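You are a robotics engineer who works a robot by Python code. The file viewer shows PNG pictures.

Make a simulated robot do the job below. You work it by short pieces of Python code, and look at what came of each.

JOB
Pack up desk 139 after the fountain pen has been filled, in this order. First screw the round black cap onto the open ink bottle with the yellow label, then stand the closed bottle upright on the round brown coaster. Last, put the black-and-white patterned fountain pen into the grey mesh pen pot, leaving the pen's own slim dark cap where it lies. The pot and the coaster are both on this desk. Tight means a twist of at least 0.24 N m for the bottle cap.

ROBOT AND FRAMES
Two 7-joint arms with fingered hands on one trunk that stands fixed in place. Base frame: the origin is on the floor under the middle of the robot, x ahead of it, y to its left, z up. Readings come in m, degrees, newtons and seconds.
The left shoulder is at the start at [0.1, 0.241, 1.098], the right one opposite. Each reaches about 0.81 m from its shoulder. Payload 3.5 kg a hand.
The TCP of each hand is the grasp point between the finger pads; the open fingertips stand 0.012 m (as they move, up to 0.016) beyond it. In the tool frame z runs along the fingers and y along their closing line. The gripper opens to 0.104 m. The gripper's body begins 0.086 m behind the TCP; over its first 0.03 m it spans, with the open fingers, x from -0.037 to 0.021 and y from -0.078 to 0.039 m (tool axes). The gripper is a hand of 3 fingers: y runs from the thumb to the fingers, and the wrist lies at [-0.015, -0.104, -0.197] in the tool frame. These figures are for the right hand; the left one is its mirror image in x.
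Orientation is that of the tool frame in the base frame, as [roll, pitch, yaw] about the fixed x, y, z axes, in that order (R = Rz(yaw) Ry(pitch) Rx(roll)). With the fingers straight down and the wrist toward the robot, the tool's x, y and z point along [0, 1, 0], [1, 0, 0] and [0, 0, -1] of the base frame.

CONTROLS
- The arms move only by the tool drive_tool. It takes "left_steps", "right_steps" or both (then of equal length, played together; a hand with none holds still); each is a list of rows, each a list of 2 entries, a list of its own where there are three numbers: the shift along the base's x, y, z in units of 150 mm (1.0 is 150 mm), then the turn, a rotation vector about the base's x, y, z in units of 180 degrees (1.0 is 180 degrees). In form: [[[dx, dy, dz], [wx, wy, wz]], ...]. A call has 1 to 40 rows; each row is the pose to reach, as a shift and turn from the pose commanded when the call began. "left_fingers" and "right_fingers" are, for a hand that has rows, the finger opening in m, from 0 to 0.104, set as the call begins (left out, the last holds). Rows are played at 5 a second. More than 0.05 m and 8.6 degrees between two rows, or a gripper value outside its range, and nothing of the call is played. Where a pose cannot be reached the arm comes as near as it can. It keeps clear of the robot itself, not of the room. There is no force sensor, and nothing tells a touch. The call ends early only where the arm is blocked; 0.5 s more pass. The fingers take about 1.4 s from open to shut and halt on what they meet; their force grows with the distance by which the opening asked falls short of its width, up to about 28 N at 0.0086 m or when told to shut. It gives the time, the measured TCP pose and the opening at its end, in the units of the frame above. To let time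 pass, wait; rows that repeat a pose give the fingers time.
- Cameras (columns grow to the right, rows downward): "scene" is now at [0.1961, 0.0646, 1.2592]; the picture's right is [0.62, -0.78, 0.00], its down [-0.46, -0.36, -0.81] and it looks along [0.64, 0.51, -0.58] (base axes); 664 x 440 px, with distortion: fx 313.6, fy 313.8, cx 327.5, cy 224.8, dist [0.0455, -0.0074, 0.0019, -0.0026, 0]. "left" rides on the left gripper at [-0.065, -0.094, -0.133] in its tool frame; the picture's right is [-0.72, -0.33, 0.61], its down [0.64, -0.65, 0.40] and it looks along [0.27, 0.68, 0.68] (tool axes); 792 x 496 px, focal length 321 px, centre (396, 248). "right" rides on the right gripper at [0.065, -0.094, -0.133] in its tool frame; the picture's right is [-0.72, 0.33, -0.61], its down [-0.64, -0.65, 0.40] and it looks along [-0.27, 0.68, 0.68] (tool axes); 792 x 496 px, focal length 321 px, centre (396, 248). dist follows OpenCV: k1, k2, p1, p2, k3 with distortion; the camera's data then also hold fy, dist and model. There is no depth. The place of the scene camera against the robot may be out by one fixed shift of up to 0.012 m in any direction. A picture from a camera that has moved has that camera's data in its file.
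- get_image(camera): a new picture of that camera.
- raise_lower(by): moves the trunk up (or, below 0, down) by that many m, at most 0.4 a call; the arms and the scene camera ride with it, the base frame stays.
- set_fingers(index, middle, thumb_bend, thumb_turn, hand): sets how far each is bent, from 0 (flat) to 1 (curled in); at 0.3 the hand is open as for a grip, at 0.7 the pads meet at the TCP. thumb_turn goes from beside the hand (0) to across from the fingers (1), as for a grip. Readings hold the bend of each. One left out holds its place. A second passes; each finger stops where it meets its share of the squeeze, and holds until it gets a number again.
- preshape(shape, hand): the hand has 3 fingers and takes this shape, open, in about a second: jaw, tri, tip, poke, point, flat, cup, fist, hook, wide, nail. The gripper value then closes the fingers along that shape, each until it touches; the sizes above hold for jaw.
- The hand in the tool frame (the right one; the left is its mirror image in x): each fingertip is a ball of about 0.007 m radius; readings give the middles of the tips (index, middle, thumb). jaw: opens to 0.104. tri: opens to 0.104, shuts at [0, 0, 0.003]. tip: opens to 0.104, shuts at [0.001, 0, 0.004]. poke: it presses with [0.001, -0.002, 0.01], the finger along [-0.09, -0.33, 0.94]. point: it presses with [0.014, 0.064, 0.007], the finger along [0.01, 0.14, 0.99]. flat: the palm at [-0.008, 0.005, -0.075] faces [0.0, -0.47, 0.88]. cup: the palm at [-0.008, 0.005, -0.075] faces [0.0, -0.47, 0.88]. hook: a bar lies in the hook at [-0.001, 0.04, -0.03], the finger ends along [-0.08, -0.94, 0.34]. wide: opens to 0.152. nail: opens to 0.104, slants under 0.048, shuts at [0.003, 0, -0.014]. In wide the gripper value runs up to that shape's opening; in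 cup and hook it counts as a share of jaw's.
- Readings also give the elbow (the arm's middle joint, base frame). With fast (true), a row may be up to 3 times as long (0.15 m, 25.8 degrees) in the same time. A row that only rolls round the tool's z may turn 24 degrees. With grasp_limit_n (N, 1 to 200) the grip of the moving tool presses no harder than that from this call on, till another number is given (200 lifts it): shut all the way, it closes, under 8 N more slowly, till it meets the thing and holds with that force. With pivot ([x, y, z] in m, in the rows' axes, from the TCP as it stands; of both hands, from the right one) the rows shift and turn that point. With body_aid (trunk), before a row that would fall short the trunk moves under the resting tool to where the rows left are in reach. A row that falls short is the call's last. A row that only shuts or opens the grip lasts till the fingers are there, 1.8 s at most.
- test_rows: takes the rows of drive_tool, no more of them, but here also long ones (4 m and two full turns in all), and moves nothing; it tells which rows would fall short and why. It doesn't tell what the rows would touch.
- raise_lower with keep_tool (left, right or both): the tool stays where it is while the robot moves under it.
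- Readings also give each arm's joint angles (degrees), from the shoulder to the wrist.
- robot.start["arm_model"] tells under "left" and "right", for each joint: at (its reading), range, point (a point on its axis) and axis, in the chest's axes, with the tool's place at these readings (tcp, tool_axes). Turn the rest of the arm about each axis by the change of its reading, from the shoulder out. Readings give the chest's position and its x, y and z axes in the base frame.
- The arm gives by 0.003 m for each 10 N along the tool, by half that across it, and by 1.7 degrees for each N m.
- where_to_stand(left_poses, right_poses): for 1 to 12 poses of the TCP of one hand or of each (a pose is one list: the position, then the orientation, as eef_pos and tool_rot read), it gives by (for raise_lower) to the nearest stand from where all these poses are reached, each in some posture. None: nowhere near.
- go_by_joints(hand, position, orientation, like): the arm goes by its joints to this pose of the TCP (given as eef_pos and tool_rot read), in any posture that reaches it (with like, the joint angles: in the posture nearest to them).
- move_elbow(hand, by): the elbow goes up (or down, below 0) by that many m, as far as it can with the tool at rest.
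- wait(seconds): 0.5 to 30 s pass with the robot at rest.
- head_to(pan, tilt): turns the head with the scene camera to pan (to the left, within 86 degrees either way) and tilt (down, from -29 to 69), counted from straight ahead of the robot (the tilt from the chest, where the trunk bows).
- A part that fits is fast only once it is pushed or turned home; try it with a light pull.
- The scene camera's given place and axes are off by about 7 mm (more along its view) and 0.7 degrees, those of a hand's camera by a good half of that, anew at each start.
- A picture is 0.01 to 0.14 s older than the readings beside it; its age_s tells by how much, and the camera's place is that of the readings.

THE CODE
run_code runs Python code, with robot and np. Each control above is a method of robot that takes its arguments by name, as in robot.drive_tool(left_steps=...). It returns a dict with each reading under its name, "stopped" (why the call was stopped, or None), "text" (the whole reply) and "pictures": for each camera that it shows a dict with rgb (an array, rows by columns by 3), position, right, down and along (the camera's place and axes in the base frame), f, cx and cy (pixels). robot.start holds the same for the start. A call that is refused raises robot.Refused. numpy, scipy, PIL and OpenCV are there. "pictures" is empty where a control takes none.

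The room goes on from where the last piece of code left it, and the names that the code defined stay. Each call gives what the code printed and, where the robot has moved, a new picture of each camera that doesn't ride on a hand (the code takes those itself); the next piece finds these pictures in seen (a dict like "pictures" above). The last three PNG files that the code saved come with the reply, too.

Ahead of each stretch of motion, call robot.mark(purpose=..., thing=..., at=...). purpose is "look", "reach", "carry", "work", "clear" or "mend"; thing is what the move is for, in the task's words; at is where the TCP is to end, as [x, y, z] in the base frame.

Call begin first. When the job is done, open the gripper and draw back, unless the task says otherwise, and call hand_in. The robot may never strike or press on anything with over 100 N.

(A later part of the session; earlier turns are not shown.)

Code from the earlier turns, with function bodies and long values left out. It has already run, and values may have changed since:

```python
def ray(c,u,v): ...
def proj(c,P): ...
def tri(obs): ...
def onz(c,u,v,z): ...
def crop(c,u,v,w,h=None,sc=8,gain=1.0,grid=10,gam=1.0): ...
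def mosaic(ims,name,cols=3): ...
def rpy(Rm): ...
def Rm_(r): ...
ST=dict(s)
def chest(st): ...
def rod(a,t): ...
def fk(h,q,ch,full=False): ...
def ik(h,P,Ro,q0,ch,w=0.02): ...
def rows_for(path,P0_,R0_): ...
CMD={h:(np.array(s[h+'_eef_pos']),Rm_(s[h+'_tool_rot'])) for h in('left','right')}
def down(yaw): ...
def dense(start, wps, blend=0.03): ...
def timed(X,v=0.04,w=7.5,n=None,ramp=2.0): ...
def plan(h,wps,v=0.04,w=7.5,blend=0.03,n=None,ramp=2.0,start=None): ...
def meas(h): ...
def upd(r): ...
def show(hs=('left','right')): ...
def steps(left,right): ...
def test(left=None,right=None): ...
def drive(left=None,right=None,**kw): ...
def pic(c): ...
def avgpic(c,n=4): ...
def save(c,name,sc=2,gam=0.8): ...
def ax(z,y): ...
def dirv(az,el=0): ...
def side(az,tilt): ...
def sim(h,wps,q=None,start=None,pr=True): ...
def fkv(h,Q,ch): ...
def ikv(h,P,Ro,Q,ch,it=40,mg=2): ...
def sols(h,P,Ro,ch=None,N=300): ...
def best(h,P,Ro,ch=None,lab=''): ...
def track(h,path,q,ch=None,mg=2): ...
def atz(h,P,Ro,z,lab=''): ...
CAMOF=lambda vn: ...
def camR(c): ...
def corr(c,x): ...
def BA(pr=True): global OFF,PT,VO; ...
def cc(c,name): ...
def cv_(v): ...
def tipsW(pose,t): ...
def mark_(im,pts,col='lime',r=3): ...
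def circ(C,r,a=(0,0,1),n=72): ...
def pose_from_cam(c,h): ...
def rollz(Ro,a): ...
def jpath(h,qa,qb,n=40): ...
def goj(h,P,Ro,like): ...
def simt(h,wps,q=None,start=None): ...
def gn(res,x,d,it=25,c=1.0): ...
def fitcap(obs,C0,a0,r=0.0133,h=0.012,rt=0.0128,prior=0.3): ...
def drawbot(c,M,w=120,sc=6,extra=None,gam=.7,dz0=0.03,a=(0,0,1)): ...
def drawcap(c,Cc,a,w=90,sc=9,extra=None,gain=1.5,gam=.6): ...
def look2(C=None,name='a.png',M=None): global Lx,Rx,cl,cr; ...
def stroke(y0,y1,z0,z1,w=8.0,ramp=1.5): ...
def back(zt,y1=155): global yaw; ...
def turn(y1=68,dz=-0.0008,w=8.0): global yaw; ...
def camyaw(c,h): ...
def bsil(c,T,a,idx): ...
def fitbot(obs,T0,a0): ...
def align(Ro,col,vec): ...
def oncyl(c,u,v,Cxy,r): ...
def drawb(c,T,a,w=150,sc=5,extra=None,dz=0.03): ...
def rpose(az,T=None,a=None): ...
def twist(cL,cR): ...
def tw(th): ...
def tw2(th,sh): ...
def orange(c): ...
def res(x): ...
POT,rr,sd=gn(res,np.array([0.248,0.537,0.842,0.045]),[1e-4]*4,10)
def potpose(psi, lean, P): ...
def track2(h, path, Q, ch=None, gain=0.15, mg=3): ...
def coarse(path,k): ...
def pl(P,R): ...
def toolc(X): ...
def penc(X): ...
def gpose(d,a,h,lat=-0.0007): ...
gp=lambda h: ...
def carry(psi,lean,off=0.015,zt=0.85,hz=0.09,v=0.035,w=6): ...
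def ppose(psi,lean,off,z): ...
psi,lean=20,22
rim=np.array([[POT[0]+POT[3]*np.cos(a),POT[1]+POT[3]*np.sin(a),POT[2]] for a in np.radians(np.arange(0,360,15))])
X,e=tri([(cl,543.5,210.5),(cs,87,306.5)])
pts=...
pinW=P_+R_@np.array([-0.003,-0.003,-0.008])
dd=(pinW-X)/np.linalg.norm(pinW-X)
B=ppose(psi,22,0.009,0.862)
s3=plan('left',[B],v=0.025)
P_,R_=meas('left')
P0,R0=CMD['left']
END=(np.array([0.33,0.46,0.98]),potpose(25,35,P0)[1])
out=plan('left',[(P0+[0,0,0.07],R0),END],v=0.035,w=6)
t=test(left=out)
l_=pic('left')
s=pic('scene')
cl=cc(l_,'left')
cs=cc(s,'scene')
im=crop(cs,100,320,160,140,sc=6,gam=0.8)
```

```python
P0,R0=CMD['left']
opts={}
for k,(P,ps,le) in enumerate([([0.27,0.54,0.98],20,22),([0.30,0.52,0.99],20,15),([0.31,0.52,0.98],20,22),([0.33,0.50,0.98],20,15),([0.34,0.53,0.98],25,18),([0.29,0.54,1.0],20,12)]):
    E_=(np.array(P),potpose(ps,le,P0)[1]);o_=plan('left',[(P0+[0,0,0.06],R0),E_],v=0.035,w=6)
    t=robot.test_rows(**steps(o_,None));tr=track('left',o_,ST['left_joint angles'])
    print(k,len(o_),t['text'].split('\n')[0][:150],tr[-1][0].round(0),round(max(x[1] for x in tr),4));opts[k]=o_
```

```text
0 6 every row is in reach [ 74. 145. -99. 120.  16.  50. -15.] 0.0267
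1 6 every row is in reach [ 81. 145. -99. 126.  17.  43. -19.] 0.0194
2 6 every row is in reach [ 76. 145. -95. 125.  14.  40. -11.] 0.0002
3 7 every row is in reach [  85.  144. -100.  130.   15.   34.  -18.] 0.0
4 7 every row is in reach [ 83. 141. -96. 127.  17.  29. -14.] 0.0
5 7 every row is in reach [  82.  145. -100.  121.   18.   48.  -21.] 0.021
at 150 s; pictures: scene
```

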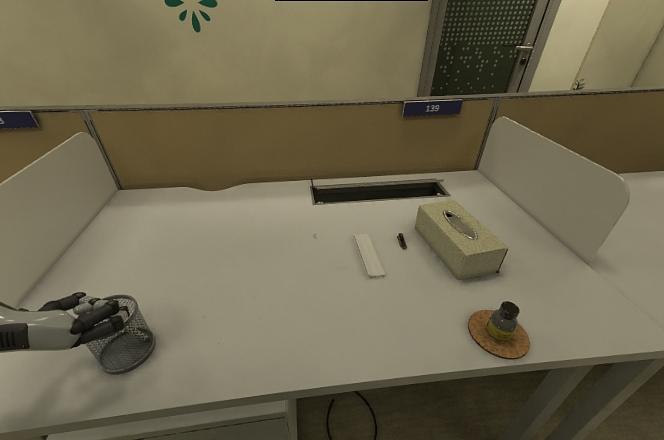

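```python
E_=(np.array([0.33,0.50,0.985]),potpose(20,15,P0)[1])
a_=plan('left',[(P0+[0,0,0.05],R0)],v=0.03);b_=plan('left',[E_],start=a_[-1],v=0.035,w=6)
t=test(left=a_+b_);assert 'every row is in reach' in t['text']
robot.mark(purpose="clear",thing="fountain pen in the grey mesh pen pot",at=[float(x) for x in E_[0]])
r=drive(left=a_)
r=drive(left=b_,left_fingers=0.08)
l_=pic('left');s=pic('scene');r_=pic('right');cl=cc(l_,'left');cs=cc(s,'scene');cr=cc(r_,'right')
save(l_,'l.png',sc=2)
s0=robot.start['pictures']['scene']
print({k:np.round(s0[k],3) for k in ('position','along')},{k:np.round(s[k],3) for k in ('position','along')})
mosaic([crop(s0,332,280,664,300,sc=2,gam=0.8,grid=50),crop(s,332,280,664,300,sc=2,gam=0.8,grid=50)],'m.png',cols=1)
mosaic([crop(cs,110,330,120,110,sc=6,gam=0.8),crop(cs,500,325,120,110,sc=6,gam=0.8)],'c.png')
```

```text
every row is in reach
left fingertips at the last pose, as now bent (base frame): [[0.324, 0.475, 0.987], [0.287, 0.489, 1.005], [0.308, 0.517, 0.987]]
t 150.8 stopped None chest [0.0806, -0.0006, 1.103]
left [0.2651, 0.5391, 0.911] [-179.5, -67.9, 19.7] w 0.0304 err mm [-0.5 -0.4 -0.4] deg [0.14 0.16 0.16]
   q [83.5, 143.8, -111.4, 117.0, 10.2, 46.7, -20.1] elbow [-0.1149, 0.441, 1.1647] tips [[-0.0021, 0.0224, -0.0142], [0.0085, -0.004, -0.0476], [-0.0012, -0.0228, -0.0152]]
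t 152.3 stopped None chest [0.0806, -0.0006, 1.1029]
left [0.3288, 0.4983, 0.9849] [180.0, -75.0, 20.0] w 0.0783 err mm [-1.2 -1.7 -0.1] deg [ 0. -0. -0.]
   q [84.4, 144.4, -98.7, 130.2, 15.2, 33.9, -17.5] elbow [-0.1208, 0.4395, 1.1674] tips [[-0.0001, 0.047, 0.0039], [0.0085, -0.004, -0.0476], [-0.0004, -0.0474, 0.0029]]
{'position': array([0.196, 0.065, 1.259]), 'along': array([ 0.639,  0.505, -0.58 ])} {'position': array([0.196, 0.065, 1.26 ]), 'along': array([ 0.639,  0.505, -0.58 ])}
at 152 s; pictures: scene, l.png, m.png, c.png
```

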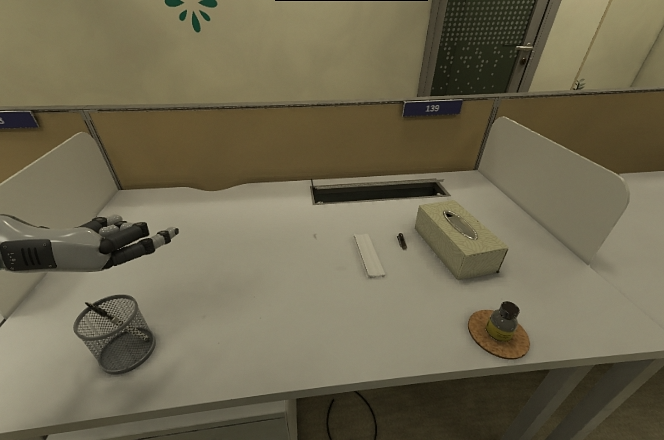

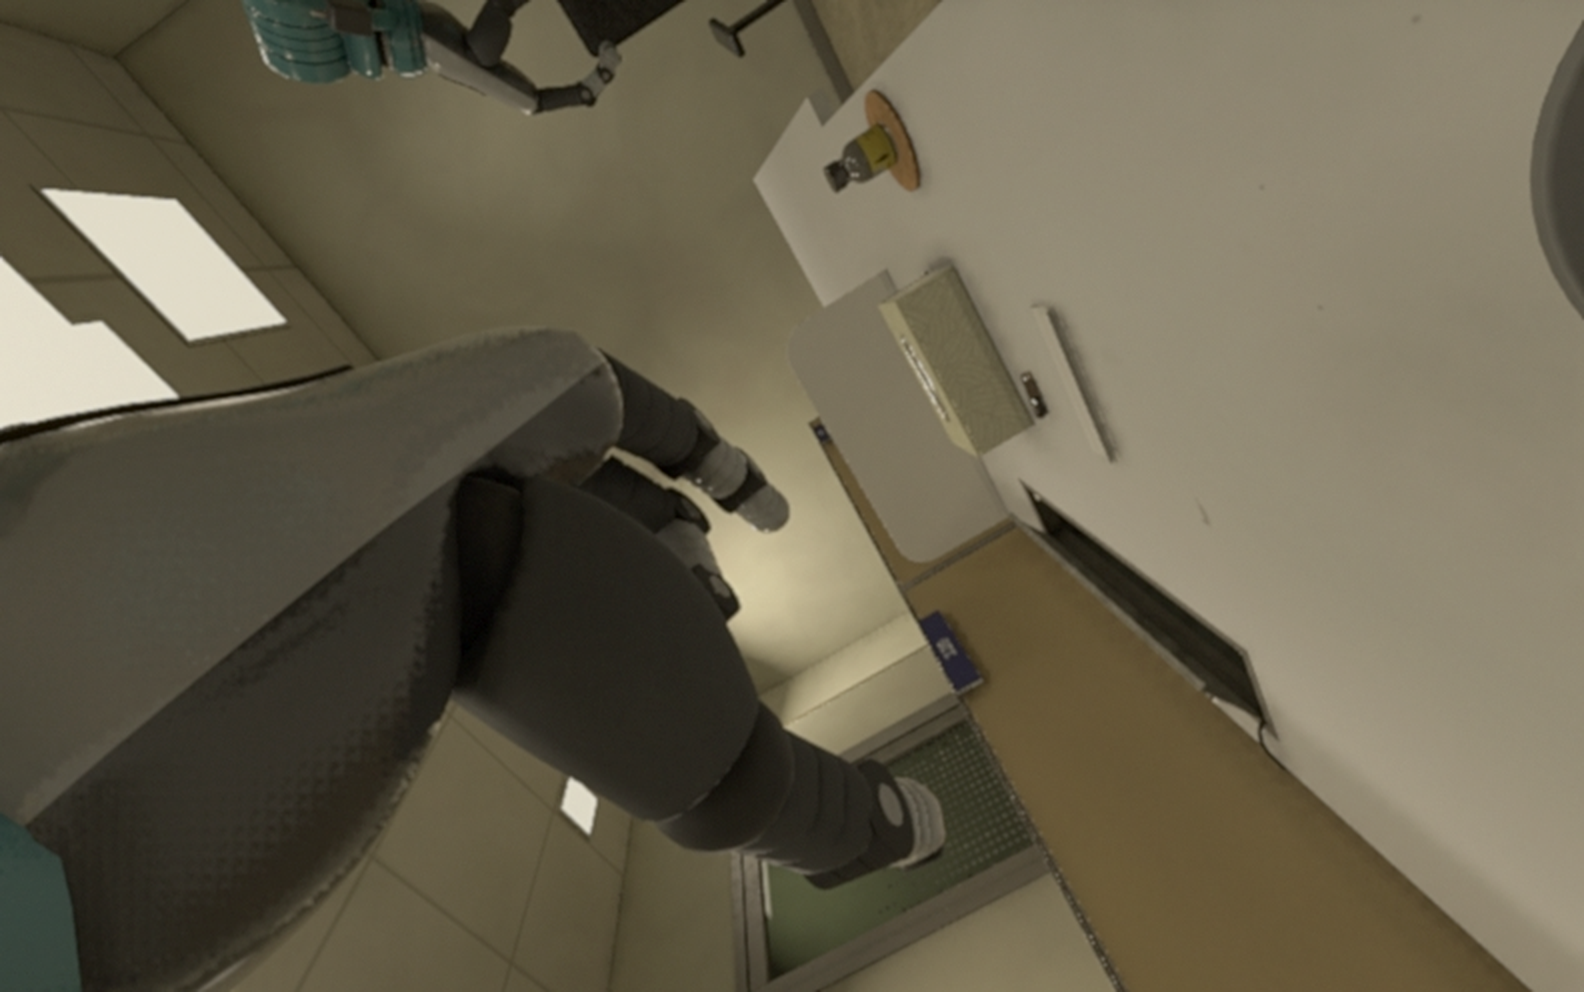

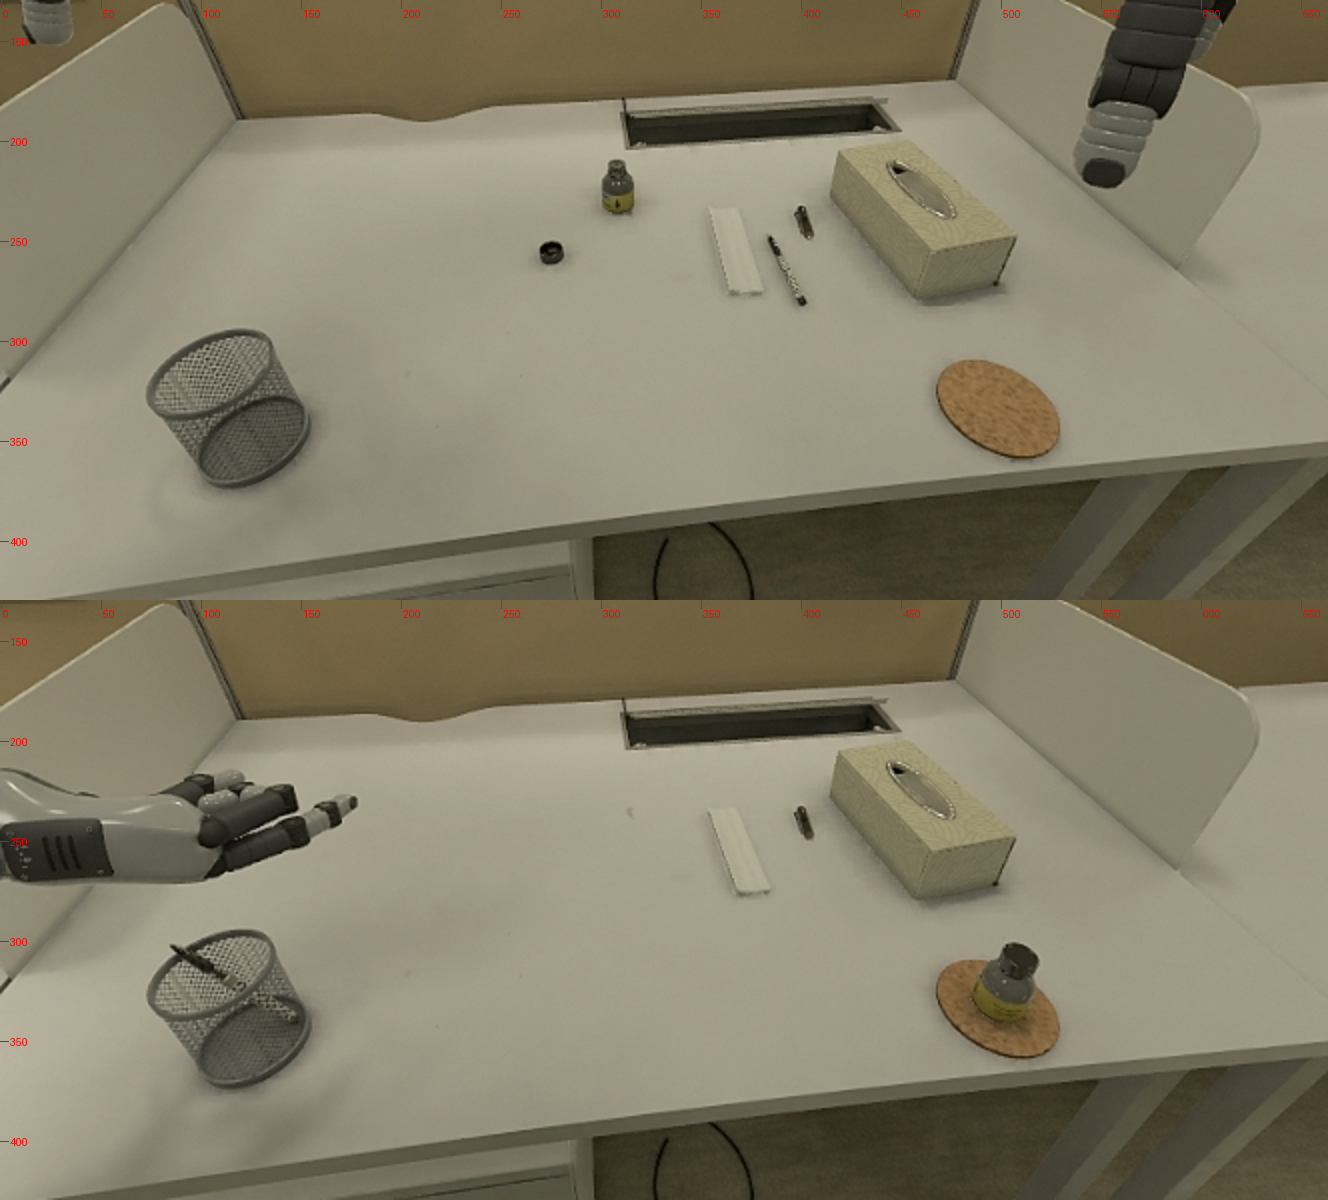

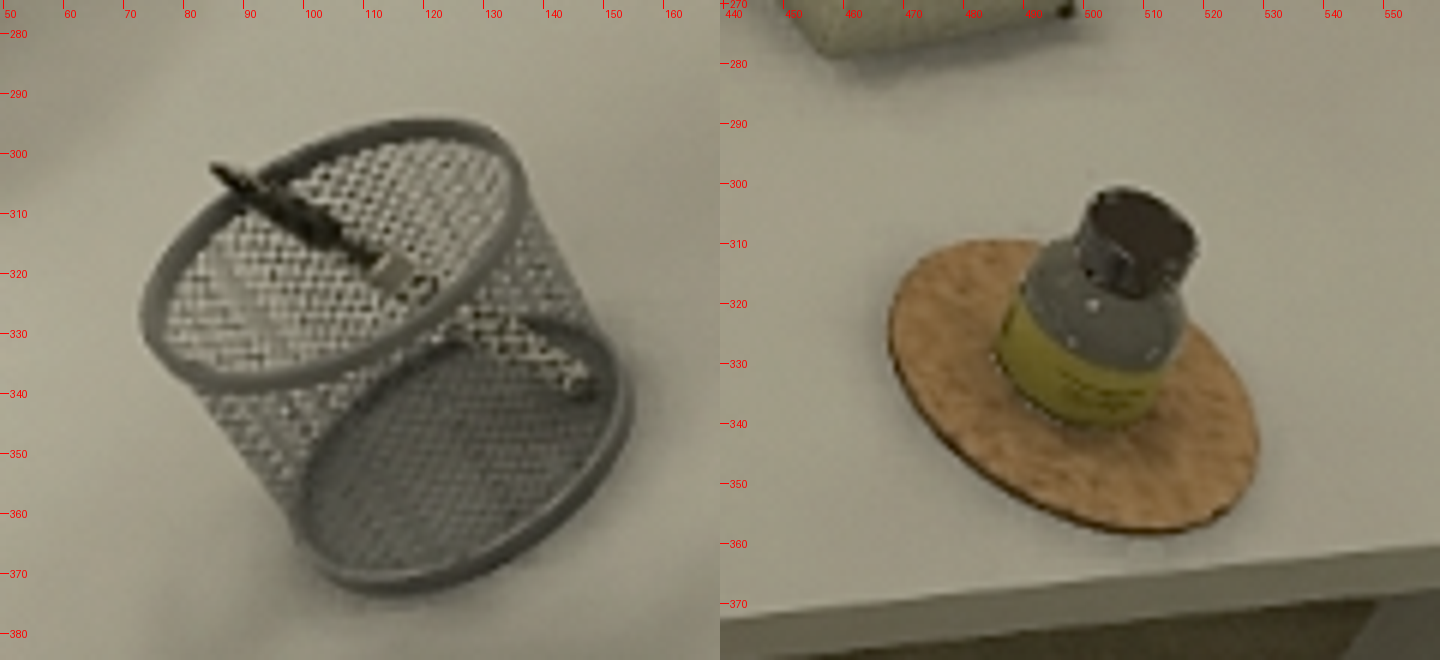

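Request:
hand_in()

```text
Handed in.
```

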